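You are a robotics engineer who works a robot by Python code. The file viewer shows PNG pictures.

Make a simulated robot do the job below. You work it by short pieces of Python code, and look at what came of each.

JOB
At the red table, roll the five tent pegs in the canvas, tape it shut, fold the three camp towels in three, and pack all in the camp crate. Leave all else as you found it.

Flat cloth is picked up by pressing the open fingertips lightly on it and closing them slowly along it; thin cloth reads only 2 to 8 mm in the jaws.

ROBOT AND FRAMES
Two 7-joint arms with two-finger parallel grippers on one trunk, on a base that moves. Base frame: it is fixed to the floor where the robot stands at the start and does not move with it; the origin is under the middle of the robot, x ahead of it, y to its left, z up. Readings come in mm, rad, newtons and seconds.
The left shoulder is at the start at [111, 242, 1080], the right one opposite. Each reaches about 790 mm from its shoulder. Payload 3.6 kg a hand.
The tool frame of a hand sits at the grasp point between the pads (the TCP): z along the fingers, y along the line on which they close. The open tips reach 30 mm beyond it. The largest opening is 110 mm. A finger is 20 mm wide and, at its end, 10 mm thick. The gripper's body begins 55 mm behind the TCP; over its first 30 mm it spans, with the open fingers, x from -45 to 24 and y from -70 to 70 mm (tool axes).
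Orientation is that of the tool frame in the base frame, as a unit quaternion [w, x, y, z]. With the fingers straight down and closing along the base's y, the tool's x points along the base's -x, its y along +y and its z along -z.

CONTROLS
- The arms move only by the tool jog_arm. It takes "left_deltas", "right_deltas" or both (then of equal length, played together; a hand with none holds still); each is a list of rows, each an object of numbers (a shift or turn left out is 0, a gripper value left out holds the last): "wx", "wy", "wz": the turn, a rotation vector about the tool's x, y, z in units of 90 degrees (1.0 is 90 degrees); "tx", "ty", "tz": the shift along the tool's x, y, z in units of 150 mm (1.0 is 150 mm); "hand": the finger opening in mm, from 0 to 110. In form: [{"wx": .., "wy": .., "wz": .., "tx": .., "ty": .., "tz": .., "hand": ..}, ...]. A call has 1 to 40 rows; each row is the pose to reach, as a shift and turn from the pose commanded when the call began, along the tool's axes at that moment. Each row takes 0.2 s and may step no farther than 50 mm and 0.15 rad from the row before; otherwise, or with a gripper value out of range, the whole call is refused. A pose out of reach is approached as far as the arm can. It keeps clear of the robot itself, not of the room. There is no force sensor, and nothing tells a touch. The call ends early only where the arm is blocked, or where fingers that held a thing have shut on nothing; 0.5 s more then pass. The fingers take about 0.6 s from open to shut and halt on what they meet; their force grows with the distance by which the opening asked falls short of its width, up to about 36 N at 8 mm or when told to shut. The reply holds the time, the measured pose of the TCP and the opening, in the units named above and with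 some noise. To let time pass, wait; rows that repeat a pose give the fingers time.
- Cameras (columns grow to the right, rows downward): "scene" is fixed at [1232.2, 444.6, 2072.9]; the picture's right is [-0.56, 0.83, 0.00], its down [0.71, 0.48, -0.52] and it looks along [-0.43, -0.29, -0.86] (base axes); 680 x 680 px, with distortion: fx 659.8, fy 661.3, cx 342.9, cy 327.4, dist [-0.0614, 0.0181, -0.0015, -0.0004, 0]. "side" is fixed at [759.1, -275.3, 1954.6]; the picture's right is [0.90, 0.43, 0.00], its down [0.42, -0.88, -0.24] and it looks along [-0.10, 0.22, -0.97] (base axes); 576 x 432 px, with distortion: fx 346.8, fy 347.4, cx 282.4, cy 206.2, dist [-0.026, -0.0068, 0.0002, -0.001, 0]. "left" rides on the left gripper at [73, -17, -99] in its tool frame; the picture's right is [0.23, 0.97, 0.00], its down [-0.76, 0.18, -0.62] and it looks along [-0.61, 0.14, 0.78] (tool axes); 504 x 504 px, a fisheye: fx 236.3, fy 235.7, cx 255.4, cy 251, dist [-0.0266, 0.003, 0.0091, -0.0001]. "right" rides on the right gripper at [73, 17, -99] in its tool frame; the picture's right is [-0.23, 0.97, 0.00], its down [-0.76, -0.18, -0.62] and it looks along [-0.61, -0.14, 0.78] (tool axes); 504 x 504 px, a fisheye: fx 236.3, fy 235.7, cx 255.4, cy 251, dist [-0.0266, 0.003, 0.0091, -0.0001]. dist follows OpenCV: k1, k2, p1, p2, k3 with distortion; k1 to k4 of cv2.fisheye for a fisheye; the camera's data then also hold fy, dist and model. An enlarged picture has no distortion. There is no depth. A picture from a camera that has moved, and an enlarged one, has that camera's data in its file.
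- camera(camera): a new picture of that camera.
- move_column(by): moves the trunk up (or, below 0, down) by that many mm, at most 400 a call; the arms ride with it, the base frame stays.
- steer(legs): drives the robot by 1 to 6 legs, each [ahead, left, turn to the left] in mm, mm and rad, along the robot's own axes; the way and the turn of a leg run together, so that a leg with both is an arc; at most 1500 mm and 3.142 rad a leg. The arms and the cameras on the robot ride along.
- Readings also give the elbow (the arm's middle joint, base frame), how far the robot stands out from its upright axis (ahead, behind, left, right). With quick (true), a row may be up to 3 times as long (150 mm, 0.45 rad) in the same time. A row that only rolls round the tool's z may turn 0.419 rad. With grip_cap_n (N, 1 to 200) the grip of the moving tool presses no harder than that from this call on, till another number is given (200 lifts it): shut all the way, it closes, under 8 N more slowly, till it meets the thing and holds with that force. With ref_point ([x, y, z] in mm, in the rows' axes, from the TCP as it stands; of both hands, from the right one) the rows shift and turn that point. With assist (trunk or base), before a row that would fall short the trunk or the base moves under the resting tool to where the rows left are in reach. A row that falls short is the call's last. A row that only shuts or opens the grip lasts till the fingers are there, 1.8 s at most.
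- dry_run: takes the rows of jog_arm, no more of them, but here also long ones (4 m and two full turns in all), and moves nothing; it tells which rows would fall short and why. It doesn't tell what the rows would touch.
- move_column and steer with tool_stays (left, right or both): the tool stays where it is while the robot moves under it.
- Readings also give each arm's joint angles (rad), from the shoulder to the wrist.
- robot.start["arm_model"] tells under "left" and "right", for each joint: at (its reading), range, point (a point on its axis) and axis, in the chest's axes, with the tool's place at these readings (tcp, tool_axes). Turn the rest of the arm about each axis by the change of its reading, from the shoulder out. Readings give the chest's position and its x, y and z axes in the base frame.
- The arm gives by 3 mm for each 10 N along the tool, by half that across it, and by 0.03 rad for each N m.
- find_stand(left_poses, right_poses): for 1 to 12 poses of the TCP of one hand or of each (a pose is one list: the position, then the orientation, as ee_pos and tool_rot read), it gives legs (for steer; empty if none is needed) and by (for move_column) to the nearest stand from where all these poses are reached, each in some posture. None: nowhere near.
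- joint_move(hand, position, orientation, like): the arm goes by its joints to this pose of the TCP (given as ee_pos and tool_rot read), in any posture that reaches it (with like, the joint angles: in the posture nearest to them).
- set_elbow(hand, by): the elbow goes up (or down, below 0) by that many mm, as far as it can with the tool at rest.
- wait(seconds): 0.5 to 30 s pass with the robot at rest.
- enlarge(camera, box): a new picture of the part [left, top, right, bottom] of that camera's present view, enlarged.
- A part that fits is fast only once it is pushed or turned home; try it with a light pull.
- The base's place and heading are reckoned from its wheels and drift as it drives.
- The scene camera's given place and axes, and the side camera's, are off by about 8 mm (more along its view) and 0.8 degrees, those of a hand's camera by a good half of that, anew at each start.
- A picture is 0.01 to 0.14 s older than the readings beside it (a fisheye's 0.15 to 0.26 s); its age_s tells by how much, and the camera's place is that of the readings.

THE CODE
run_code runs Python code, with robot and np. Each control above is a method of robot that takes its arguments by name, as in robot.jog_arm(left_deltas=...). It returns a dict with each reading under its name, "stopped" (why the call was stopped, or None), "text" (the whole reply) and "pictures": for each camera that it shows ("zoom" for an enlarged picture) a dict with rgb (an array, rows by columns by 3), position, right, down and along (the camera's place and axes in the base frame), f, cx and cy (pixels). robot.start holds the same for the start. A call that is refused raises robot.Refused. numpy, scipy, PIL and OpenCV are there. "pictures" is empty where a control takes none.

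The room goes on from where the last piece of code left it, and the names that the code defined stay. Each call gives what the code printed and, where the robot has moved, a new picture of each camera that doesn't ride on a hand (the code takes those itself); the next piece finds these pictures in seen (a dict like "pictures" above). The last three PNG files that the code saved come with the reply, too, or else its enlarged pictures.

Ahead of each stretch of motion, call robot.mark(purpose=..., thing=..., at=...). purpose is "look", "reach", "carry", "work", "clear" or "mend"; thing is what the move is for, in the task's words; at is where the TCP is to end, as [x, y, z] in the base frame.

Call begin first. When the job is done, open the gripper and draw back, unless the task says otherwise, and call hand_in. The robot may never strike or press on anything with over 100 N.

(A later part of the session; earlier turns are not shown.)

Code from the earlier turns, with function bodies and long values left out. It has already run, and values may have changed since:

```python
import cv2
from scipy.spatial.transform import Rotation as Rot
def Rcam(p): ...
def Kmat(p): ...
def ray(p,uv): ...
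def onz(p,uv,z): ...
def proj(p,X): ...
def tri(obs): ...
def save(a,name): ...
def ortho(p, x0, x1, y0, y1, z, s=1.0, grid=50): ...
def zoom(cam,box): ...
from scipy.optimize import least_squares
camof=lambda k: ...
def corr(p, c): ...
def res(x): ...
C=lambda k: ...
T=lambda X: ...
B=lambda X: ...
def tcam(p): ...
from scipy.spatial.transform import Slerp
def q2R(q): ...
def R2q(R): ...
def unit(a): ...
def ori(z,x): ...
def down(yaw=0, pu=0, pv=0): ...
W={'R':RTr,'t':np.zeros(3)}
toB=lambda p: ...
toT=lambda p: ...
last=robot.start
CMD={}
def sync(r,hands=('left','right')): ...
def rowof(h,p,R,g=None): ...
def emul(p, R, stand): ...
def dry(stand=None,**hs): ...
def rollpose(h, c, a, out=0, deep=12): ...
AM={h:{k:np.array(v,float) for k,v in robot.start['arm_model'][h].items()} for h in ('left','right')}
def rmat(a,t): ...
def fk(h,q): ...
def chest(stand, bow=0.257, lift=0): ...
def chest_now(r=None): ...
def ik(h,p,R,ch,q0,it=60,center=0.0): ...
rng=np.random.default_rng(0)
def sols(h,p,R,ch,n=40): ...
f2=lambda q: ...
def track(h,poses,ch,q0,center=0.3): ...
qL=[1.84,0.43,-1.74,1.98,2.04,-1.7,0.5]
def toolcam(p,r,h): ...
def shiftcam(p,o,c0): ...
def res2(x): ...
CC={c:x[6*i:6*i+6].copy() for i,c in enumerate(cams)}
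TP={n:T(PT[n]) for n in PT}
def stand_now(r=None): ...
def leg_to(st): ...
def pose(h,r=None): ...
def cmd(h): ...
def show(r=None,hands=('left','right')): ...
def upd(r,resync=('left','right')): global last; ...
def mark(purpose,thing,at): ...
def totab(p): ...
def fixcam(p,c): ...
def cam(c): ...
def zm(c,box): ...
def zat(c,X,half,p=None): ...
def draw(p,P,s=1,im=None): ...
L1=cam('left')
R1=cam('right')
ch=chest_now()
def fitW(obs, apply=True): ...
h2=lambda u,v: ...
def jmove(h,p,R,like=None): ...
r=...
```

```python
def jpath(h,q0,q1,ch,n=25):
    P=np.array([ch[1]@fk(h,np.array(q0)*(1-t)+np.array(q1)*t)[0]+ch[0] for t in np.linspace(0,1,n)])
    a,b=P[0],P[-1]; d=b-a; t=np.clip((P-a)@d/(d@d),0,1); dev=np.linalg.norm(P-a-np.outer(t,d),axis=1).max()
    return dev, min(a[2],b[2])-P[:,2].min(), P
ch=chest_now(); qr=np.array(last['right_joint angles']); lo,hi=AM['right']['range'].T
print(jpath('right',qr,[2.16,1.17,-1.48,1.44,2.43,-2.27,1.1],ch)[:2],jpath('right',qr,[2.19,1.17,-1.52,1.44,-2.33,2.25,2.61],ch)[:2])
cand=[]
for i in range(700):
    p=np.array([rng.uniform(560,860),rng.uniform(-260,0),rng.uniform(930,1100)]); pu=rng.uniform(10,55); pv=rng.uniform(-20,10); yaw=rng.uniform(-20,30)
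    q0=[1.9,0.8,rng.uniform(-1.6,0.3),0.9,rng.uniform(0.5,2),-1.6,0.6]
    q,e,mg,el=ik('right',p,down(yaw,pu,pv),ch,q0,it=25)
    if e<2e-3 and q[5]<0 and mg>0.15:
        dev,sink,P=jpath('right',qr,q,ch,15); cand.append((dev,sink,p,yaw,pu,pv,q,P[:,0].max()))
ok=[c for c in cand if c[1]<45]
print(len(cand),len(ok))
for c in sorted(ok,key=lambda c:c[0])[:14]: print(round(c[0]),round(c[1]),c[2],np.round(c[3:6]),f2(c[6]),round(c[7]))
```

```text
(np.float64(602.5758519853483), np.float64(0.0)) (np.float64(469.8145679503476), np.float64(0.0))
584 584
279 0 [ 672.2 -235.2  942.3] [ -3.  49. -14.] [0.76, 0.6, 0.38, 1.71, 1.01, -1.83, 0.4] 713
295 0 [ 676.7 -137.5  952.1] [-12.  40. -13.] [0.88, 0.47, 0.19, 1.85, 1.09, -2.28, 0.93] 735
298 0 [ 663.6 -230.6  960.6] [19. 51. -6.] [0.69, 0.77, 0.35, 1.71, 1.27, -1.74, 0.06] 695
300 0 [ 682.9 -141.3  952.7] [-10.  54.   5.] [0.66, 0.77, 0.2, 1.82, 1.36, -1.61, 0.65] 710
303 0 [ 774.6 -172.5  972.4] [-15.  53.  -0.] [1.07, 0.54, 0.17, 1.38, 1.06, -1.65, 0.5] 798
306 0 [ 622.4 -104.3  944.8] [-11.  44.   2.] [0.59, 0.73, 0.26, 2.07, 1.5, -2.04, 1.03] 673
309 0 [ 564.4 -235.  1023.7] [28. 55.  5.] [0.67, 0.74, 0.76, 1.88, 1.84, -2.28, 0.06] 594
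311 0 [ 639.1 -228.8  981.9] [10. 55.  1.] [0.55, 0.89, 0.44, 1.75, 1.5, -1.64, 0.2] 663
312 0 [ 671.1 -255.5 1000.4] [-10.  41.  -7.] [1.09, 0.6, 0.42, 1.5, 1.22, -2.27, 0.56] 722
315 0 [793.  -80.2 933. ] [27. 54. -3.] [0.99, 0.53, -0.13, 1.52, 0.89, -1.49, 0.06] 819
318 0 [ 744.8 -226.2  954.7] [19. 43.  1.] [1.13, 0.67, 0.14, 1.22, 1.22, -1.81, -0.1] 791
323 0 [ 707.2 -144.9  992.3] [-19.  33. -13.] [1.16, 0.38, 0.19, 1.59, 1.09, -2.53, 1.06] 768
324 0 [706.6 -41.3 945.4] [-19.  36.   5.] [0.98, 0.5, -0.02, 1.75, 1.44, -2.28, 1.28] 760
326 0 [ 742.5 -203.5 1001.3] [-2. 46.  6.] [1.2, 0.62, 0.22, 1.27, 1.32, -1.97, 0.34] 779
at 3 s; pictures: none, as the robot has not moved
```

```python
from scipy.optimize import minimize
def pathinfo(h,q0,q1,ch,n=15):
    F=[fk(h,np.array(q0)*(1-t)+np.array(q1)*t) for t in np.linspace(0,1,n)]
    P=np.array([ch[1]@f[0]+ch[0] for f in F]); E=np.array([ch[1]@f[2][3]+ch[0] for f in F]); Wr=np.array([ch[1]@f[2][5]+ch[0] for f in F])
    a,b=P[0],P[-1]; d=b-a; t=np.clip((P-a)@d/(d@d),0,1); dev=np.linalg.norm(P-a-np.outer(t,d),axis=1).max()
    return dev,min(a[2],b[2])-P[:,2].min(),P,E,Wr,ch[1]@F[-1][1]
def cost(q):
    dev,sink,P,E,Wr,R=pathinfo('right',qr,q,ch)
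    c=max(dev-150,0)**2+max(sink-25,0)**2+max(P[:,0].max()-880,0)**2+max(950-P[:,2].min(),0)**2+max(920-E[:,2].min(),0)**2+max(950-Wr[:,2].min(),0)**2
    c+=0.003*np.sum((P[-1]-[800,-160,980])**2)+300*(Rot.from_matrix(R)*down(0,25).inv()).magnitude()**2
    c+=1e4*max(q[5]+0.5,0)**2+100*max(q[2]+0.5,0)**2
    return c
best=[]
for i in range(8):
    q0=np.array([1.2,0.6,rng.uniform(-1.2,0),1.2,rng.uniform(0.8,2),-0.6,rng.uniform(-0.5,0.8)])
    s=minimize(cost,q0,method='SLSQP',bounds=list(zip(lo+0.15,hi-0.15)),options=dict(maxiter=60)); best.append((s.fun,s.x))
for c,q in sorted(best,key=lambda b:b[0])[:5]:
    dev,sink,P,E,Wr,R=pathinfo('right',qr,q,ch); print(round(c),f2(q),round(dev),round(sink),P[-1],'z',f2(R[:,2]),'x',f2(R[:,0]),'elb',E[-1],E[:,2].min().round(),P[:,0].max().round(),P[:,1].min().round())
```

```text
535 [1.23, -0.25, 1.07, 1.71, 0.17, -1.12, -0.91] 154 0 [ 731.7 -206.2  949.4] z [0.84, -0.46, -0.29] x [-0.41, -0.18, -0.9] elb [452.8 130.8 918.9] 919.0 732.0 -346.0
545 [1.23, -0.25, 1.11, 1.73, 0.32, -1.21, -0.93] 154 0 [ 731.5 -196.9  948.6] z [0.89, -0.38, -0.26] x [-0.34, -0.16, -0.92] elb [452.7 129.9 918.5] 918.0 732.0 -353.0
723 [-0.08, 1.88, 0.15, 0.5, 2.71, -1.47, -0.55] 151 22 [ 488.6 -499.5 1068.1] z [0.57, -0.18, -0.8] x [-0.82, -0.02, -0.57] elb [ 246.  -216.1 1164.8] 975.0 536.0 -606.0
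726 [-0.05, 1.82, 0.21, 0.5, 2.71, -1.48, -0.58] 152 8 [ 487.1 -497.6 1052.2] z [0.62, -0.12, -0.77] x [-0.78, -0.01, -0.63] elb [ 238.4 -221.4 1149.4] 970.0 536.0 -606.0
784 [1.49, 0.45, 0.45, 0.18, 2.69, -0.47, -2.85] 152 0 [ 871.1 -280.4  998.5] z [0.88, -0.4, 0.26] x [0.19, -0.21, -0.96] elb [ 456.5  -68.6 1013.5] 1013.0 880.0 -367.0
at 3 s; pictures: none, as the robot has not moved
```

```python
S2=[s for s in sols('right',(740,-160,985),down(0,25),ch,30) if s[0][5]<0]
for q,mg,el in S2: print(f2(q),round(mg,2),el)
q2=ik('right',(740,-160,985),down(0,25),ch,[1.8,1.0,-1.2,1.0,2.0,-1.7,0.7])[0]; print('q2',f2(q2))
def cost(q):
    c=0
    for a,b in ((qr,q),(q,q2)):
        dev,sink,P,E,Wr,R=pathinfo('right',a,b,ch,11)
        c+=max(dev-165,0)**2+max(sink-30,0)**2+max(P[:,0].max()-890,0)**2+max(920-P[:,2].min(),0)**2+max(915-E[:,2].min(),0)**2+max(950-Wr[:,2].min(),0)**2
        c+=0.5*np.linalg.norm(np.diff(P,axis=0),axis=1).sum()
    return c
best=[]
for q0 in ([1.23,-0.25,1.07,1.71,0.17,-1.12,-0.91],[1.2,0.3,0.4,1.5,1,0,0],[1.2,0.6,0,1.5,1.5,0.3,0.5],[1.0,0.3,0.5,1.6,0.6,-0.5,0]):
    s=minimize(cost,q0,method='SLSQP',bounds=list(zip(lo+0.15,hi-0.15)),options=dict(maxiter=80)); best.append((s.fun,s.x))
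best.sort(key=lambda b:b[0])
for c,q in best:
    print(round(c),f2(q))
    for a,b in ((qr,q),(q,q2)):
        dev,sink,P,E,Wr,R=pathinfo('right',a,b,ch); print('   ',round(dev),round(sink),P[-1],'z',f2(R[:,2]),'x',f2(R[:,0]),'elb',E[-1],E[:,2].min().round(),P.min(0),P.max(0))
```

```text
[1.63, 0.95, -0.94, 1.16, 1.79, -1.84, 0.68] 1.03 [ 387.4 -161.3 1058.7]
[1.96, 1.01, -1.53, 1.16, 1.97, -1.56, 0.6] 0.89 [ 374.7 -170.7 1107.3]
[1.62, 0.03, 0.91, 1.16, 0.14, -2.26, -0.04] 0.43 [ 496.6   44.4 1032.9]
[1.49, 0.16, 0.63, 1.16, 0.58, -2.44, 0.25] 0.43 [ 484.4   10.6 1002.3]
[-0.76, 2.21, 0.86, 1.16, 2.26, -1.23, 0.44] 0.35 [ 370.5 -158.3 1171.6]
[1.77, -0.06, 1.19, 1.16, -0.3, -2.04, -0.31] 0.35 [ 502.    67.8 1073. ]
q2 [1.79, 1.0, -1.23, 1.16, 1.89, -1.69, 0.64]
429 [1.49, 0.42, -0.33, 0.2, 0.35, 1.8, -2.85]
    137 0 [ 735.4 -242.2 1116.9] z [0.03, -0.48, 0.88] x [-0.89, -0.41, -0.2] elb [ 469.7  -40.7 1011.5] 1011.0 [ 529.1 -282.7 1087.7] [ 735.4 -221.9 1227.9]
    166 0 [ 739.9 -159.9  985.1] z [0.42, 0.0, -0.91] x [-0.91, -0.0, -0.42] elb [ 379.8 -168.3 1083.4] 1011.0 [ 735.4 -253.8  985.1] [ 890.7 -155.  1198.4]
431 [1.48, 0.39, -0.21, 0.23, 0.26, 1.77, 2.85]
    132 0 [ 740.4 -232.2 1114.7] z [0.02, -0.5, 0.87] x [-1.0, 0.06, 0.06] elb [ 471.3  -34.3 1007.2] 1007.0 [ 528.3 -283.2 1087.7] [ 740.4 -221.9 1220.2]
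    165 0 [ 739.9 -159.9  985.1] z [0.42, 0.0, -0.91] x [-0.91, -0.0, -0.42] elb [ 379.8 -168.3 1083.4] 1007.0 [ 739.9 -246.6  985.1] [ 890.5 -153.7 1207.4]
439 [0.89, 0.97, 0.47, 0.57, 2.71, -1.38, 2.85]
    161 0 [ 626.5 -404.8 1028.2] z [0.9, 0.15, 0.4] x [-0.08, -0.86, 0.5] elb [ 305.2 -185.6  961.7] 960.0 [ 511.7 -517.9 1028.2] [ 667.5 -221.9 1142.8]
    47 0 [ 739.9 -159.9  985.1] z [0.42, 0.0, -0.91] x [-0.91, -0.0, -0.42] elb [ 379.8 -168.3 1083.4] 962.0 [ 626.5 -404.8  985.1] [ 750.2 -153.9 1041.6]
440 [0.91, 1.11, -0.51, 0.98, 0.73, 2.31, -1.7]
    82 0 [ 498.5 -370.6 1120.2] z [-0.33, -0.3, 0.9] x [0.34, -0.92, -0.18] elb [ 298.6 -193.9  975. ] 973.0 [ 432.5 -370.6 1087.7] [ 535.9 -221.9 1178. ]
    167 0 [ 739.9 -159.9  985.1] z [0.42, 0.0, -0.91] x [-0.91, -0.0, -0.42] elb [ 379.8 -168.3 1083.4] 975.0 [ 498.5 -370.6  985.1] [ 835.2 -157.3 1161.8]
at 3 s; pictures: none, as the robot has not moved
```

```python
def rotlen(h,q0,q1,n=9):
    Rs=Rot.from_matrix([fk(h,np.array(q0)*(1-t)+np.array(q1)*t)[1] for t in np.linspace(0,1,n)])
    return (Rs[1:]*Rs[:-1].inv()).magnitude().sum()
def cost(q):
    c=0
    for a,b in ((qr,q),(q,q2)):
        dev,sink,P,E,Wr,R=pathinfo('right',a,b,ch,11)
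        c+=max(dev-170,0)**2+max(sink-30,0)**2+max(P[:,0].max()-890,0)**2+max(915-P[:,2].min(),0)**2+max(900-E[:,2].min(),0)**2+max(930-Wr[:,2].min(),0)**2
        c+=0.5*np.linalg.norm(np.diff(P,axis=0),axis=1).sum()+100*rotlen('right',a,b)
    return c
best=[]
for q0 in ([1.23,-0.25,1.07,1.71,0.17,-1.12,-0.91],[1.2,0.3,0.4,1.5,1,0,0],[1.2,0.6,0,1.5,1.5,0.3,0.5],[1.0,0.3,0.5,1.6,0.6,-0.5,0],[1.4,0.3,0.6,1.0,1.5,0.5,0]):
    s=minimize(cost,q0,method='SLSQP',bounds=list(zip(lo+0.15,hi-0.15)),options=dict(maxiter=80)); best.append((s.fun,s.x))
best.sort(key=lambda b:b[0])
for c,q in best:
    print(round(c),f2(q))
    for a,b in ((qr,q),(q,q2)):
        dev,sink,P,E,Wr,R=pathinfo('right',a,b,ch); print('   ',round(dev),round(sink),'rot %.1f'%rotlen('right',a,b),P[-1],'z',f2(R[:,2]),'x',f2(R[:,0]),'elb',E[-1],E[:,2].min().round(),P.min(0),P.max(0))
```

```text
1027 [1.39, 0.42, -0.22, 0.32, 0.28, 1.74, 0.52]
    134 0 rot 3.1 [ 736.8 -236.  1097.7] z [0.06, -0.47, 0.88] x [0.76, 0.6, 0.26] elb [460.7 -43.2 984.8] 985.0 [ 523.  -289.5 1087.7] [ 736.8 -221.9 1212.7]
    170 0 rot 2.9 [ 739.9 -159.9  985.1] z [0.42, 0.0, -0.91] x [-0.91, -0.0, -0.42] elb [ 379.8 -168.3 1083.4] 985.0 [ 736.8 -243.2  985.1] [ 891.1 -151.5 1186.5]
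1027 [1.4, 0.43, -0.25, 0.32, 0.29, 1.75, 0.53]
    135 0 rot 3.1 [ 735.6 -236.6 1098.4] z [0.06, -0.46, 0.89] x [0.75, 0.6, 0.26] elb [460.5 -44.3 985.7] 986.0 [ 523.3 -289.  1087.7] [ 735.6 -221.9 1214.2]
    170 0 rot 2.9 [ 739.9 -159.9  985.1] z [0.42, 0.0, -0.91] x [-0.91, -0.0, -0.42] elb [ 379.8 -168.3 1083.4] 986.0 [ 735.6 -243.5  985.1] [ 891.1 -151.9 1185.2]
1032 [0.9, 0.98, -0.42, 0.98, 0.59, 2.31, 0.04]
    96 0 rot 2.8 [ 521.3 -337.9 1098.4] z [-0.34, -0.31, 0.89] x [0.77, 0.45, 0.45] elb [ 317.3 -174.2  949.7] 950.0 [ 442.9 -344.9 1087.7] [ 535.9 -221.9 1164.6]
    172 0 rot 3.2 [ 739.9 -159.9  985.1] z [0.42, 0.0, -0.91] x [-0.91, -0.0, -0.42] elb [ 379.8 -168.3 1083.4] 950.0 [ 521.3 -337.9  985.1] [ 845.8 -153.4 1159. ]
1032 [0.9, 0.98, -0.42, 0.98, 0.59, 2.31, 0.04]
    96 0 rot 2.8 [ 521.3 -337.9 1098.4] z [-0.34, -0.31, 0.89] x [0.77, 0.45, 0.45] elb [ 317.3 -174.2  949.7] 950.0 [ 442.9 -344.9 1087.7] [ 535.9 -221.9 1164.6]
    172 0 rot 3.2 [ 739.9 -159.9  985.1] z [0.42, 0.0, -0.91] x [-0.91, -0.0, -0.42] elb [ 379.8 -168.3 1083.4] 950.0 [ 521.3 -337.9  985.1] [ 845.8 -153.4 1159. ]
1069 [1.34, 0.82, 0.92, 0.18, 2.25, -1.67, 0.32]
    169 0 rot 4.0 [ 682.9 -356.5 1045.1] z [0.78, 0.18, 0.6] x [-0.32, 0.94, 0.13] elb [ 368.  -165.5 1004.2] 1004.0 [ 526.2 -497.5 1045.1] [ 732.8 -221.9 1139.1]
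    99 0 rot 2.3 [ 739.9 -159.9  985.1] z [0.42, 0.0, -0.91] x [-0.91, -0.0, -0.42] elb [ 379.8 -168.3 1083.4] 1004.0 [ 682.9 -356.5  985.1] [ 755.9 -159.9 1111.4]
at 3 s; pictures: none, as the robot has not moved
```

```python
goal=np.array([800,-160,930.])
def cost(x):
    q,qq=x[:7],x[7:]; c=0
    for a,b in ((qr,q),(q,qq)):
        dev,sink,P,E,Wr,R=pathinfo('right',a,b,ch,9)
        c+=max(dev-170,0)**2+max(sink-30,0)**2+max(P[:,0].max()-890,0)**2+max(915-P[:,2].min(),0)**2+max(905-E[:,2].min(),0)**2+max(930-Wr[:,2].min(),0)**2
        c+=0.5*np.linalg.norm(np.diff(P,axis=0),axis=1).sum()+100*rotlen('right',a,b,7)
    c+=0.5*np.linalg.norm(P[-1]-goal)+100*(Rot.from_matrix(R)*down(0,25).inv()).magnitude()
    c+=1e4*max(qq[5]+0.7,0)**2+1e4*max(qq[2]+0.6,0)**2
    return c
best=[]
for q0 in ([1.23,-0.25,1.07,1.71,0.17,-1.12,-0.91],[1.5,-0.1,1.2,1.4,0,-0.6,-0.5],[1.4,0,1.0,1.3,0.3,0.5,0]):
    s=minimize(cost,np.r_[q0,1.3,0.7,-0.6,1.2,1.4,-1.2,0.3],method='SLSQP',bounds=list(zip(lo+0.15,hi-0.15))*2,options=dict(maxiter=80)); best.append((s.fun,s.x))
best.sort(key=lambda b:b[0])
for c,x in best:
    print(round(c),f2(x))
    for a,b in ((qr,x[:7]),(x[:7],x[7:])):
        dev,sink,P,E,Wr,R=pathinfo('right',a,b,ch); print('   ',round(dev),round(sink),'rot %.1f'%rotlen('right',a,b),P[-1],'z',f2(R[:,2]),'x',f2(R[:,0]),'elb',E[-1],E[:,2].min().round(),P.min(0),P.max(0))
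```

```text
889 [1.15, -0.06, 0.36, 0.99, 0.61, 1.62, 0.61, 1.06, 0.92, -0.6, 0.97, 2.71, -0.7, -0.26]
    42 0 rot 2.3 [ 707.3 -166.9  989.8] z [-0.1, -0.98, 0.19] x [0.27, 0.16, 0.95] elb [449.8  87.4 906.6] 907.0 [ 535.  -251.3  989.8] [ 707.3 -166.9 1087.7]
    110 0 rot 2.5 [ 800.1 -160.2  929.9] z [0.91, 0.4, -0.05] x [-0.38, 0.79, -0.48] elb [ 348.  -160.1  957.1] 905.0 [ 707.3 -211.2  929.9] [ 865.6 -160.2 1025. ]
894 [1.14, 0.03, 0.15, 0.88, 0.7, 1.7, 0.56, 1.07, 0.94, -0.6, 1.0, 2.5, -0.7, -0.11]
    57 0 rot 2.4 [ 728.  -156.7  981.2] z [-0.03, -0.96, 0.27] x [0.34, 0.24, 0.91] elb [448.2  64.8 904.8] 905.0 [ 535.6 -255.7  981.2] [ 728.  -156.7 1099.2]
    105 0 rot 2.5 [ 800.  -160.1  930. ] z [0.91, 0.4, -0.14] x [-0.41, 0.75, -0.52] elb [ 347.3 -163.5  962.9] 905.0 [ 728.  -209.6  930. ] [ 863.4 -156.7 1014.1]
900 [1.24, -0.01, 0.36, 0.83, 0.56, 1.62, 0.55, 1.1, 0.94, -0.6, 0.98, 2.52, -0.7, -0.1]
    52 0 rot 2.4 [ 726.7 -179.2 1008.7] z [-0.09, -0.96, 0.25] x [0.39, 0.2, 0.9] elb [463.8  71.3 929.9] 930.0 [ 535.6 -256.9 1008.7] [ 726.7 -179.2 1096. ]
    123 0 rot 2.4 [ 802.  -172.6  939.8] z [0.92, 0.37, -0.13] x [-0.38, 0.77, -0.5] elb [ 349.  -164.3  967. ] 927.0 [ 726.7 -237.6  939.8] [ 862.5 -172.6 1048.9]
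at 3 s; pictures: none, as the robot has not moved
```

```python
Q1=[[1.23,-0.25,1.07,1.71,0.17,-1.12,-0.91],[1.23,-0.25,1.11,1.73,0.32,-1.21,-0.93]]
for i in range(1500):
    q=np.array([rng.uniform(1.0,1.9),rng.uniform(-0.3,0.5),rng.uniform(0.3,1.4),rng.uniform(0.7,1.9),rng.uniform(-0.3,1.5),rng.uniform(-1.6,0.6),rng.uniform(-1.2,0.6)])
    dev,sink,P,E,Wr,R=pathinfo('right',qr,q,ch,9)
    if dev<180 and sink<30 and P[:,2].min()>935 and E[:,2].min()>910 and P[:,0].max()<880: Q1.append(q)
Q2=[]
for u in (720,760,800):
  for z in (950,1000):
    for pu in (25,40):
      for j3 in (-0.6,-1.0,-1.4):
        q,e,mg,el=ik('right',(u,-160,z),down(0,pu),ch,[1.6,0.9,j3,1.0,1.2-0.6*j3,-1.6,0.6])
        if e<2e-3 and q[2]<-0.5: Q2.append(q)
print(len(Q1),len(Q2)); out=[]
for a in Q1:
    r1=rotlen('right',qr,a); l1=np.linalg.norm(np.diff(pathinfo('right',qr,a,ch,9)[2],axis=0),axis=1).sum()
    if r1>2.6: continue
    for b in Q2[::2]:
        dev,sink,P,E,Wr,R=pathinfo('right',a,b,ch,7)
        if dev<180 and sink<35 and E[:,2].min()>905 and P[:,0].max()<900 and Wr[:,2].min()>930:
            r2=rotlen('right',a,b,7); l2=np.linalg.norm(np.diff(P,axis=0),axis=1).sum()
            out.append((100*(r1+r2+(Rot.from_matrix(R)*down(0,25).inv()).magnitude())+0.5*(l1+l2),a,b))
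out.sort(key=lambda o:o[0]); print(len(out))
for c,qa,qb in out[:4]:
    print(round(c),f2(qa),f2(qb))
    for a,b in ((qr,qa),(qa,qb)):
        dev,sink,P,E,Wr,R=pathinfo('right',a,b,ch); print('   ',round(dev),round(sink),'rot %.1f'%rotlen('right',a,b),P[-1],'z',f2(R[:,2]),'x',f2(R[:,0]),'elb',E[-1],E[:,2].min().round(),P.min(0),P.max(0),Wr[:,2].min().round())
```

```text
504 36
0
at 3 s; pictures: none, as the robot has not moved
```

```python
def jgo(h,q):
    ch=chest_now(); p,R,_,_=fk(h,q); return jmove(h,ch[1]@p+ch[0],Rot.from_matrix(ch[1]@R),q)
qa=np.array([1.39,0.42,-0.22,0.32,0.28,1.74,0.52])
mark('reach','tent pegs',(740,-160,985))
try:
    r=jgo('right',qa); show(hands=('right',)); print(r['chest position'])
    q1=np.array(r['right_joint angles']); ch=chest_now()
    dev,sink,P,E,Wr,R=pathinfo('right',q1,q2,ch); print(dev,sink,P.min(0),P.max(0),E[:,2].min(),Wr[:,2].min())
    if np.abs(q1-qa).max()<0.6 and E[:,2].min()>920 and Wr[:,2].min()>900:
        r=jgo('right',q2); show(hands=('right',))
except robot.Refused as e: print('refused',e)
```

```text
refused it found no way there; nothing moved
at 3 s; pictures: scene, side
```

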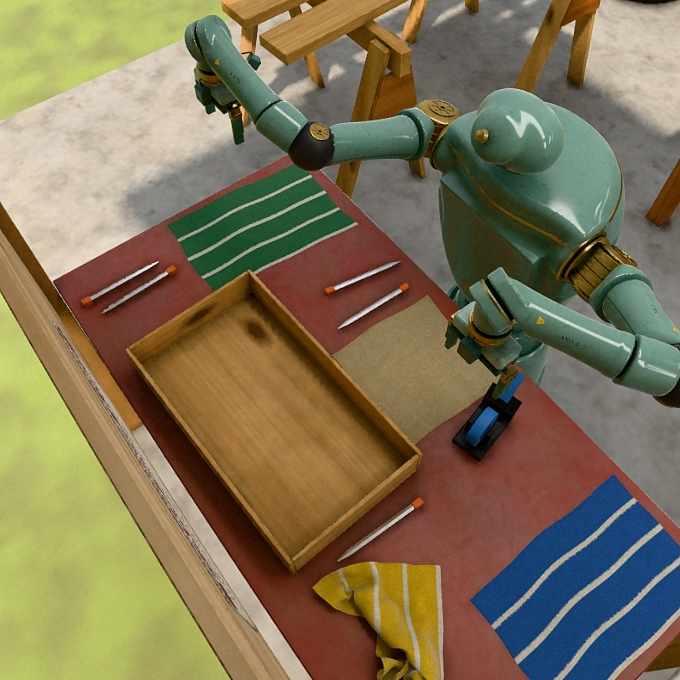

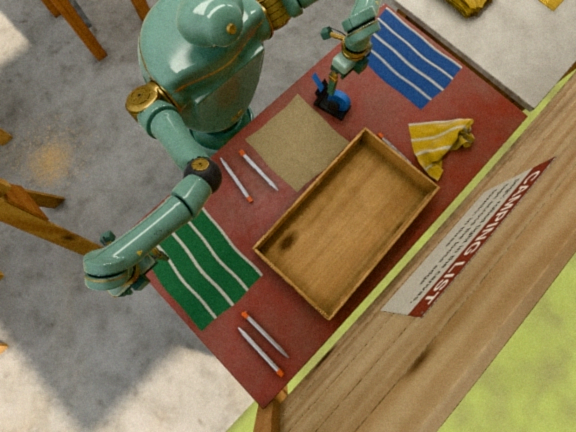

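```python
ch=chest_now()
def fkT(h,q,ch): p,R,_,_=fk(h,q); return ch[1]@p+ch[0],Rot.from_matrix(ch[1]@R)
print(fkT('right',qr,ch)[0],pose('right')[0])
tests={
 'direct':[((740,-160,985),down(0,25)),((650,50,1000),down(45,15)),((470,330,950),down(90,0,20))],
 'far':[((770,-160,985),down(0,25))],
}
for k,ws in tests.items(): print(k,dry(right=ws)['text'])
r=robot.find_stand(right_poses=[[float(a) for a in list(toB(p))+R2q(W['R']*R)] for p,R in [((862,-160,831),down(0,25)),((460,400,832),down(90,0,25))]]); print(r['text'])
```

```text
[ 535.9 -221.9 1087.7] [ 536.3 -222.2 1087.2]
direct right hand would fall short: row 2, 3 (row 2: joint 2, 3 at its end (1 is at the shoulder); short by 18.0 mm and 0.052 rad; another posture of the arm reaches the last pose; with assist the robot looks for a place from which the rows are in reach)
far every row is in reach
legs: [[75.0, -225.0, 0.0], [0.0, 0.0, 0.524]]
by: 100.0
at 3 s; pictures: scene, side
```

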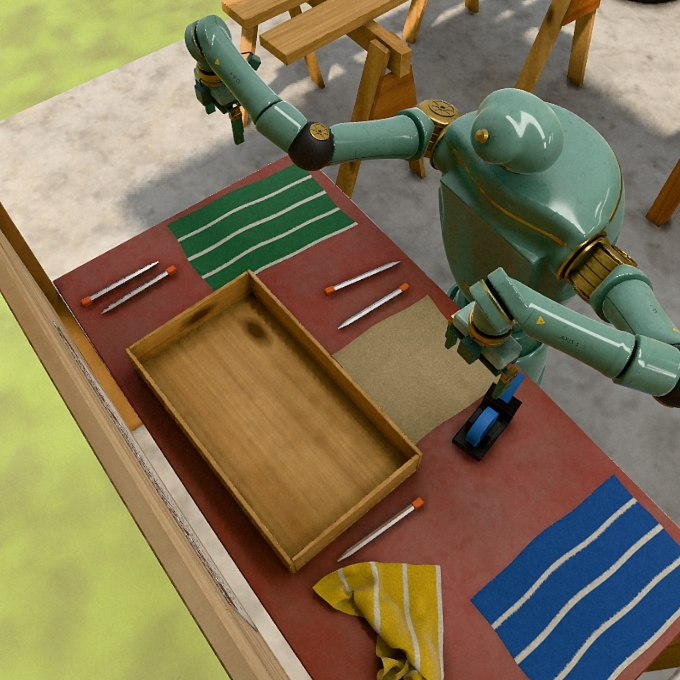

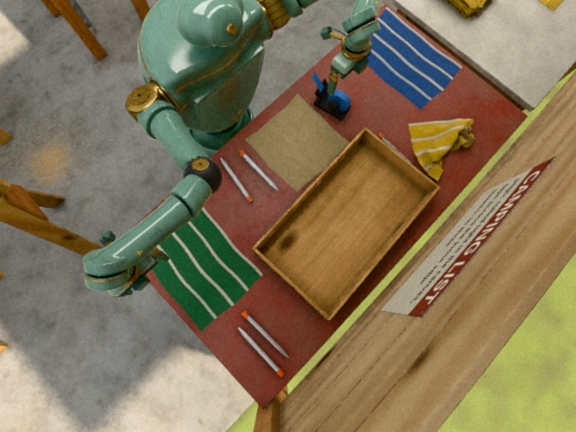

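```python
cands=[]
for p,R,q0 in [((740,-160,1000),down(0,25),q2),((740,-160,1000),down(0,40),[1.3,0.8,-0.7,1.3,1.6,-1.4,0.5]),((700,-160,1000),down(0,55),[1.1,0.8,-0.6,1.6,1.6,-1.2,0.4])]:
    q,e,mg,el=ik('right',p,R,ch,q0); cands.append((p,R,q)); print(p,f2(q),round(e,4),jpath('right',qr,q,ch)[:2])
done=False
for p,R,q in cands:
    try:
        mark('reach','tent pegs',p); r=jmove('right',p,R,q); done=True; show(hands=('right',)); break
    except robot.Refused as e: print('refused',e)
```

```text
(740, -160, 1000) [1.83, 0.98, -1.23, 1.14, 1.91, -1.74, 0.66] 0.0 (np.float64(520.9594234809327), np.float64(0.0))
(740, -160, 1000) [1.4, 1.04, -0.68, 1.41, 1.6, -1.59, 0.64] 0.0 (np.float64(439.91669307363105), np.float64(0.0))
(700, -160, 1000) [0.98, 1.27, -0.44, 1.75, 1.41, -1.16, 0.66] 0.0 (np.float64(407.6734835994214), np.float64(0.0))
right t=9.0 [ 740.  -160.7  999.4] err [0. 0. 0.] z [0.42, 0.0, -0.91] x [-0.91, 0.0, -0.42] w 109.9 q [1.79, 0.98, -1.17, 1.14, 1.89, -1.76, 0.67]
at 9 s; pictures: scene, side
```

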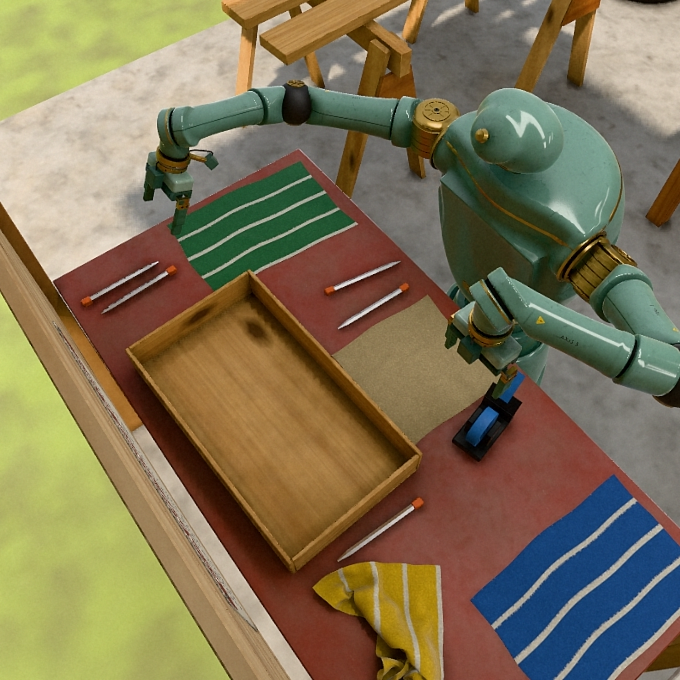

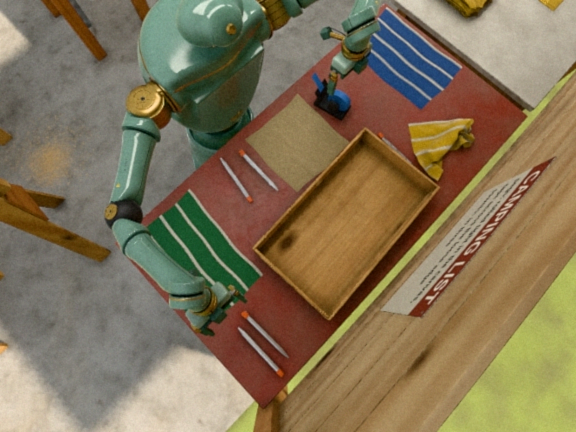

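```python
G={'left':110.,'right':110.}
def plan(v=45,w=0.135,smooth=True,**hs):
    # waypoints: (p,R[,g[,n rows at least]]); hands with equal counts keep in step
    hs={h:ws for h,ws in hs.items() if ws}; D={};WP={}
    for h,ws in hs.items():
        p,R=cmd(h); g=G[h]; L=[(p,R,g)]; d=[]
        for x in ws:
            p2=p if x[0] is None else np.array(x[0],float); R2=R if x[1] is None else x[1]
            g2=x[2] if len(x)>2 and x[2] is not None else g
            d.append(max(np.linalg.norm(p2-p)/v,(R2*R.inv()).magnitude()/w,x[3] if len(x)>3 else 0,0.05))
            p,R,g=p2,R2,g2; L.append((p,R,g))
        D[h]=np.array(d); WP[h]=L
    if len(hs)==2 and len(D['left'])==len(D['right']):
        m=np.maximum(D['left'],D['right']); D={h:m for h in D}
    out={}
    for h in hs:
        t=np.r_[0,np.cumsum(D[h])]; n=int(np.ceil(t[-1]-1e-6)); t=t*n/t[-1]; t[-1]=n; ts=np.arange(n+1)
        P=np.array([x[0] for x in WP[h]]); P=np.stack([np.interp(ts,t,P[:,i]) for i in range(3)],1)
        Q=Slerp(t,Rot.concatenate([x[1] for x in WP[h]]))(ts).as_quat()
        for i in range(1,len(Q)):
            if Q[i]@Q[i-1]<0: Q[i]*=-1
        g=np.interp(ts,t,[x[2] for x in WP[h]])
        if smooth and n>1:
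            sm=lambda A:(np.vstack([A[:1],A])+np.vstack([A,A[-1:]]))/2
            P=sm(P); Q=sm(Q); g=np.r_[g,g[-1]]
        gs=[];cur=G[h]
        for i in range(1,len(P)):
            if abs(g[i]-cur)>=3 and (g[i]==g[-1] or abs(g[i]-g[-1])>=3 or np.ptp(g[i:])>=3): cur=g[i]
            gs.append(cur)
        gs[-1]=g[-1]
        out[h]=[(P[i],Rot.from_quat(Q[i]),float(gs[i-1])) for i in range(1,len(P))]
    n=max(len(o) for o in out.values())
    for h in out: out[h]+=[out[h][-1]]*(n-len(out[h]))
    return out
def play(rows,resync=True,quiet=False,**kw):
    global last
    n=len(next(iter(rows.values()))); k=int(np.ceil(n/40)); step=int(np.ceil(n/k))
    for i in range(0,n,step):
        a={h+'_deltas':[rowof(h,*x) for x in rs[i:i+step]] for h,rs in rows.items()}
        r=robot.jog_arm(**a,**kw); last=r
        for h,rs in rows.items():
            p,R,g=rs[i:i+step][-1]; CMD[h]=(toB(p),W['R']*R); G[h]=g
        if r.get('stopped') or 'short' in r['text']:
            print(r['text'][:900]); show(r,tuple(rows)); sync(r,tuple(rows)); raise RuntimeError('ended early: %s'%r.get('stopped'))
    if not quiet: show(r,tuple(rows))
    if resync: sync(r,tuple(rows) if resync is True else resync)
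    return r
def go(left=None,right=None,v=45,w=0.135,smooth=True,resync=True,quiet=False,**kw):
    return play(plan(v,w,smooth,left=left,right=right),resync,quiet,**kw)
sync(last)
RE=down(-2.4,10,-10)
mark('reach','tent pegs',(715,625,990))
r=go(left=[((715,625,1000),RE,32)]); print(r.keys())
r=upd(robot.move_column(by=-32)); print(r['text']); show(); print(chest_now())
```

```text
left t=10.8 [ 714.5  625.6 1000.1] err [-0.5  0.6  0.1] z [0.17, -0.18, -0.97] x [-0.98, 0.04, -0.18] w 32.0 q [2.05, 0.83, -1.59, 1.33, 2.33, -1.82, 1.03]
dict_keys(['stopped', 'text', 'time', 'left_ee_pos', 'left_tool_rot', 'left_width', 'left_joint angles', 'left_elbow', 'right_ee_pos', 'right_tool_rot', 'right_width', 'right_joint angles', 'right_elbow', "left joints allow a turn about the tool's z of", 'trunk travel left (down, up)', 'robot x, y, heading', 'stands out', 'chest position', 'chest axes', 'pictures'])
time: 11.8
left_ee_pos: [878.1, 356.9, 969.4]
left_tool_rot: [0.075, 0.191, 0.974, -0.1]
left_width: 32.0
left_joint angles: [1.955, 0.864, -1.363, 1.403, 2.281, -1.963, 1.152]
left_elbow: [660.1, 596.0, 1074.1]
right_ee_pos: [646.1, -394.4, 967.8]
right_tool_rot: [0.212, 0.162, 0.963, -0.036]
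right_width: 109.9
right_joint angles: [1.656, 0.969, -0.867, 1.22, 1.82, -1.93, 0.744]
right_elbow: [318.0, -287.1, 1026.0]
trunk travel left (down, up): [-166.0, 597.0]
robot x, y, heading: [176.2, 277.0, -0.34]
stands out: [680.0, 310.0, 530.0, 560.0]
chest position: [278.5, 242.1, 1053.4]
chest axes: [[0.9017, -0.319, -0.2917], [0.3336, 0.9427, 0.0001], [0.275, -0.0974, 0.9565]]
left t=11.8 [715.1 624.9 969.4] err [0. 0. 0.] z [0.17, -0.18, -0.97] x [-0.98, 0.04, -0.18] w 32.0 q [1.96, 0.86, -1.36, 1.4, 2.28, -1.96, 1.15]
right t=11.8 [ 740.1 -161.   967.8] err [0. 0. 0.] z [0.42, -0.0, -0.91] x [-0.91, 0.0, -0.42] w 109.9 q [1.66, 0.97, -0.87, 1.22, 1.82, -1.93, 0.74]
(array([ 185.5,  321.3, 1053.4]), array([[ 1. ,  0. ,  0.3],
       [-0. ,  1. , -0. ],
       [-0.3,  0. ,  1. ]]))
at 12 s; pictures: scene, side
```

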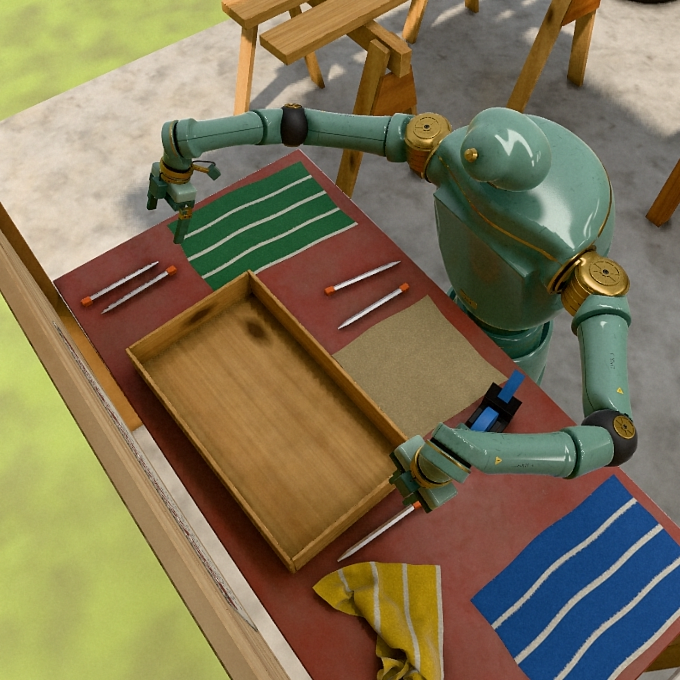

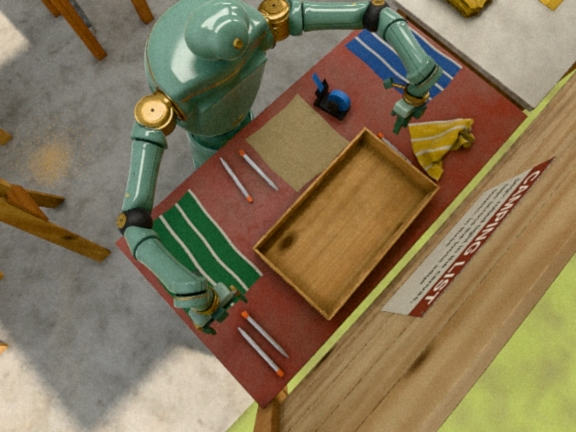

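```python
def chest(stand,z):
    bow=max(0,0.257+(1085-z)*0.00122); S=Rot.from_euler('z',stand[2],degrees=True)
    return np.array([stand[0],stand[1],0])+S.apply([362*np.sin(bow),0,z]), (S*Rot.from_euler('y',bow)).as_matrix()
def tip(p,R): return np.array(p,float)-R.apply([0,0,30])   # TCP for a fingertip-centre position
RCD=down(0.7,30,0)
for z in (1053,1003):
    c=chest(stand_now(),z); q,e,mg,el=ik('right',tip((862,-160,806),RCD),RCD,c,last['right_joint angles']); print(z,c[0],f2(q),round(e,4),el)
    for h,p,R in (('right',tip((460,410,807),down(90,0,30)),down(90,0,30)),('left',tip((445,410,807),down(-90,-10,-10)),down(-90,-10,-10))):
        q,e,mg,el=ik(h,p,R,c,qL,center=0.3); print('   ',h,f2(q),round(e,4),el)
mark('reach','tent pegs',tip((862,-160,806),RCD))
r=upd(robot.move_column(by=-50)); show(); print(chest_now()[0])
L1=cam('left'); R1=cam('right')
save(draw(L1,TP,2),'l.png'); save(draw(R1,TP,2),'r.png')
```

```text
1053 [ 183.   320.1 1053. ] [1.67, 0.49, -0.79, 0.28, 1.38, -1.27, 0.01] 0.0048 [ 481.1  -54.3 1012.4]
    right [1.6, 0.29, -1.5, 2.12, 1.63, -1.4, 0.64] 0.0 [495.7  14.2 968.4]
    left [1.78, 0.7, -1.58, 2.29, 2.15, -1.66, 0.53] 0.0 [ 462.3  736.9 1024.1]
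1003 [ 203.9  319.9 1003. ] [1.67, 0.67, -0.8, 0.71, 1.47, -1.51, 0.31] 0.0003 [ 471.8 -102.7  950.9]
    right [1.8, 0.27, -1.46, 2.19, 1.75, -1.44, 0.76] 0.0 [525.8  20.5 960.2]
    left [1.98, 0.7, -1.53, 2.36, 2.32, -1.68, 0.62] 0.0 [ 483.   737.5 1010.7]
STOPPED: the arm was blocked (the scanner: something stands in the trunk's way); the commanded pose is now the measured one
left t=14.2 [714.8 625.5 934.3] err [0. 0. 0.] z [0.17, -0.18, -0.97] x [-0.98, 0.04, -0.18] w 32.0 q [1.98, 0.91, -1.32, 1.49, 2.29, -1.99, 1.21]
right t=14.2 [ 740.6 -160.6  933.5] err [0. 0. 0.] z [0.42, -0.0, -0.91] x [-0.91, 0.0, -0.42] w 109.9 q [1.65, 1.0, -0.8, 1.31, 1.84, -1.98, 0.8]
[ 201.4  321.1 1018.6]
at 14 s; pictures: scene, side, l.png, r.png
```

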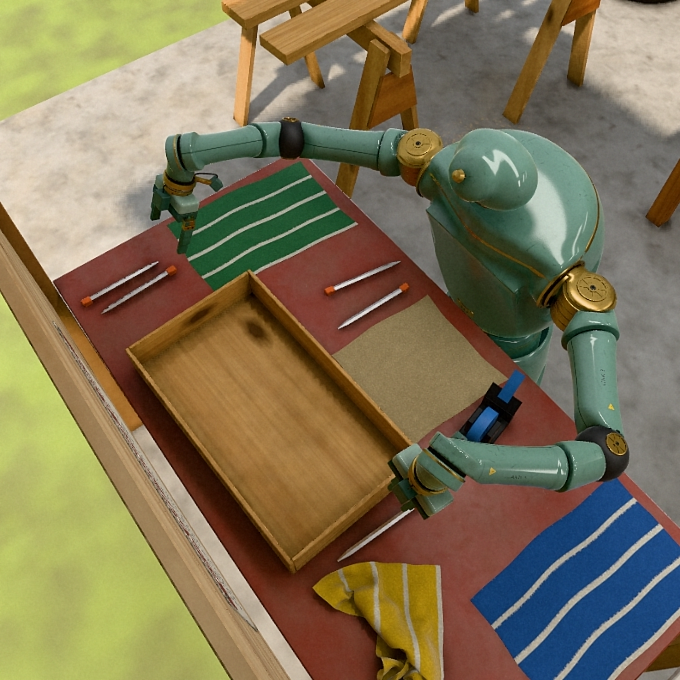

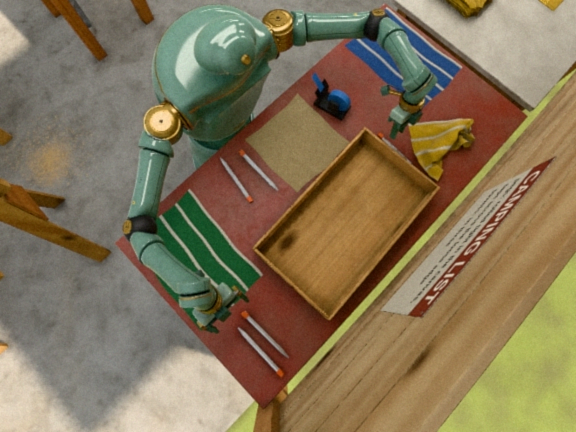

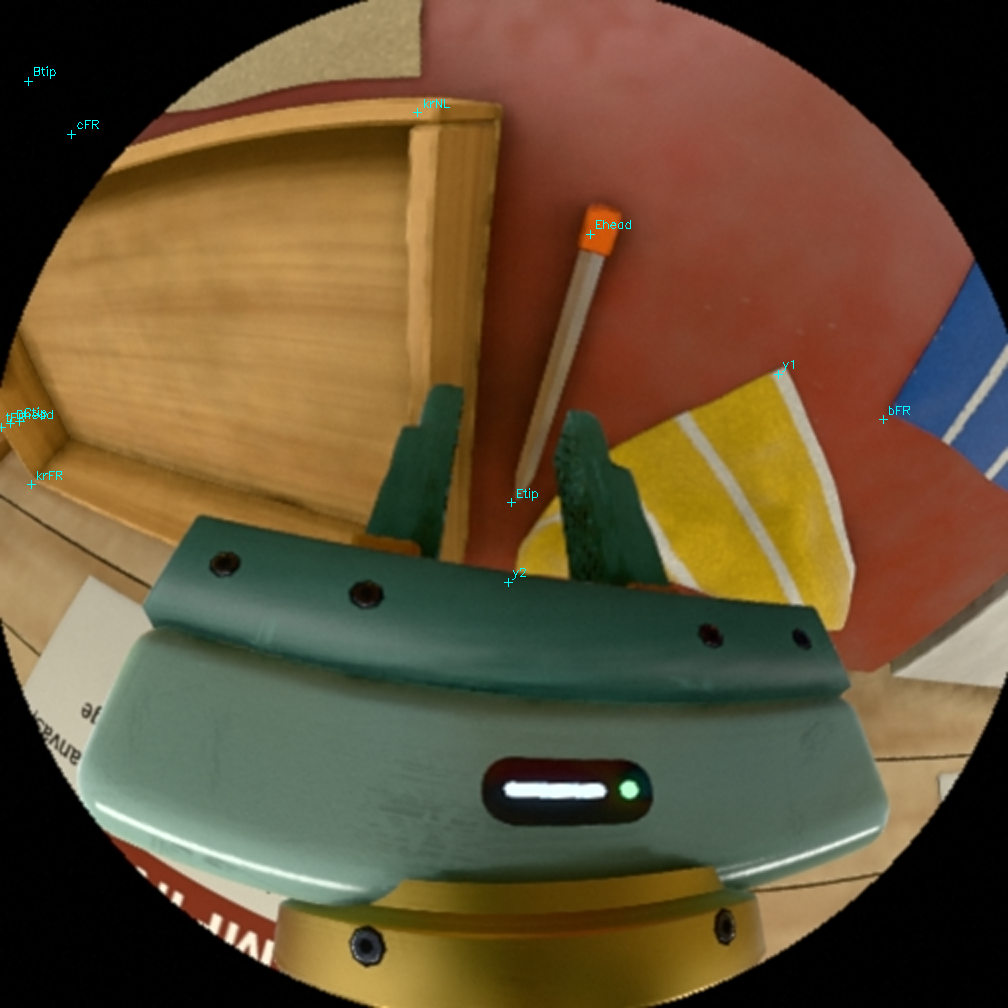

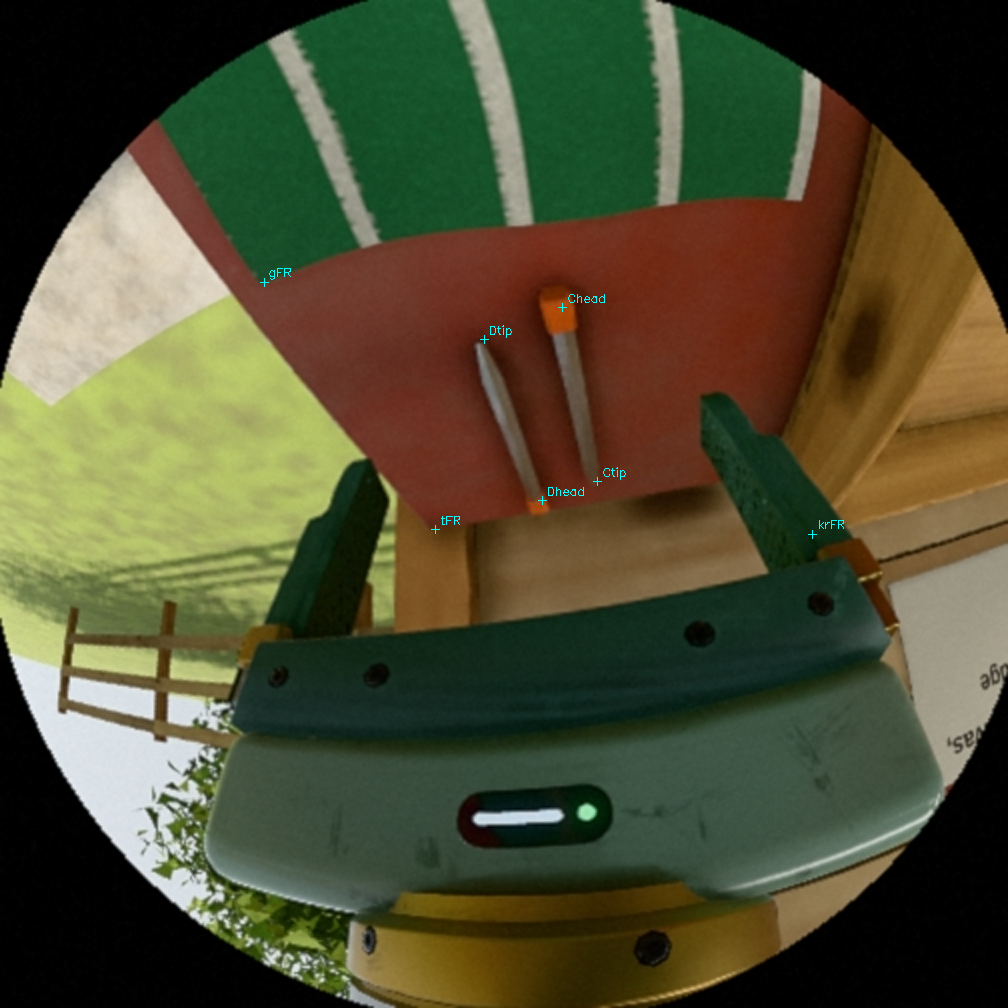

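```python
ZT=800.
print('foot',onz(L1,[h2(500,106),h2(481,350)],ZT))
for z in (880,885,890): print('rim',onz(L1,[h2(437,125),h2(426,380)],z))
Eh=onz(L1,h2(600,230),808); Et=onz(L1,h2(518,492),806); print('E',Eh,Et)
Ch=onz(R1,h2(558,310),808); Ct=onz(R1,h2(594,482),806); Dt=onz(R1,h2(479,343),806); Dh=onz(R1,h2(538,505),808); print(Ch,Ct,Dt,Dh)
RE=down(-2.4,0,-5); RCD=down(0.7,32,0)
q,e,mg,el=ik('right',tip((860,-162,806),RCD),RCD,chest_now(),last['right_joint angles']); print(f2(q),e)
mark('reach','tent pegs',tip((860,-162,806),RCD))
r=go(left=[(tip((764,629,838),RE),RE,32)],right=[(tip((845,-162,838),RCD),RCD,84)],v=30)
L1=cam('left'); R1=cam('right')
save(draw(L1,dict(Eh=Eh,Et=Et,g=(764,629,806)),2),'l.png'); save(draw(R1,dict(Ch=Ch,Ct=Ct,Dt=Dt,Dh=Dh,g=(860,-162,806)),2),'r.png')
```

```text
foot [[627.  578.6 800. ]
 [758.7 587.  800. ]]
rim [[635.  579.5 880. ]
 [729.2 583.  880. ]]
rim [[634.7 581.3 885. ]
 [725.6 584.6 885. ]]
rim [[634.4 583.1 890. ]
 [722.  586.3 890. ]]
E [676.  633.1 808. ] [854.5 624.8 806. ]
[ 781.2 -142.7  808. ] [ 967.9 -137.3  806. ] [ 794.2 -186.5  806. ] [ 987.5 -187.7  808. ]
[1.58, 0.69, -0.73, 0.76, 1.42, -1.45, 0.29] 8.301452410629888e-06
left t=16.1 [763.9 631.8 867.7] err [-0.1  0.2 -0.2] z [-0.0, -0.08, -1.0] x [-1.0, 0.04, -0.0] w 32.0 q [1.91, 0.66, -1.39, 1.04, 2.26, -2.08, 1.06]
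right t=16.1 [ 829.  -161.5  863.3] err [-0.1  0.5 -0.1] z [0.53, -0.0, -0.85] x [-0.85, -0.02, -0.53] w 83.8 q [1.59, 0.77, -0.76, 0.92, 1.49, -1.55, 0.4]
at 16 s; pictures: scene, side, l.png, r.png
```

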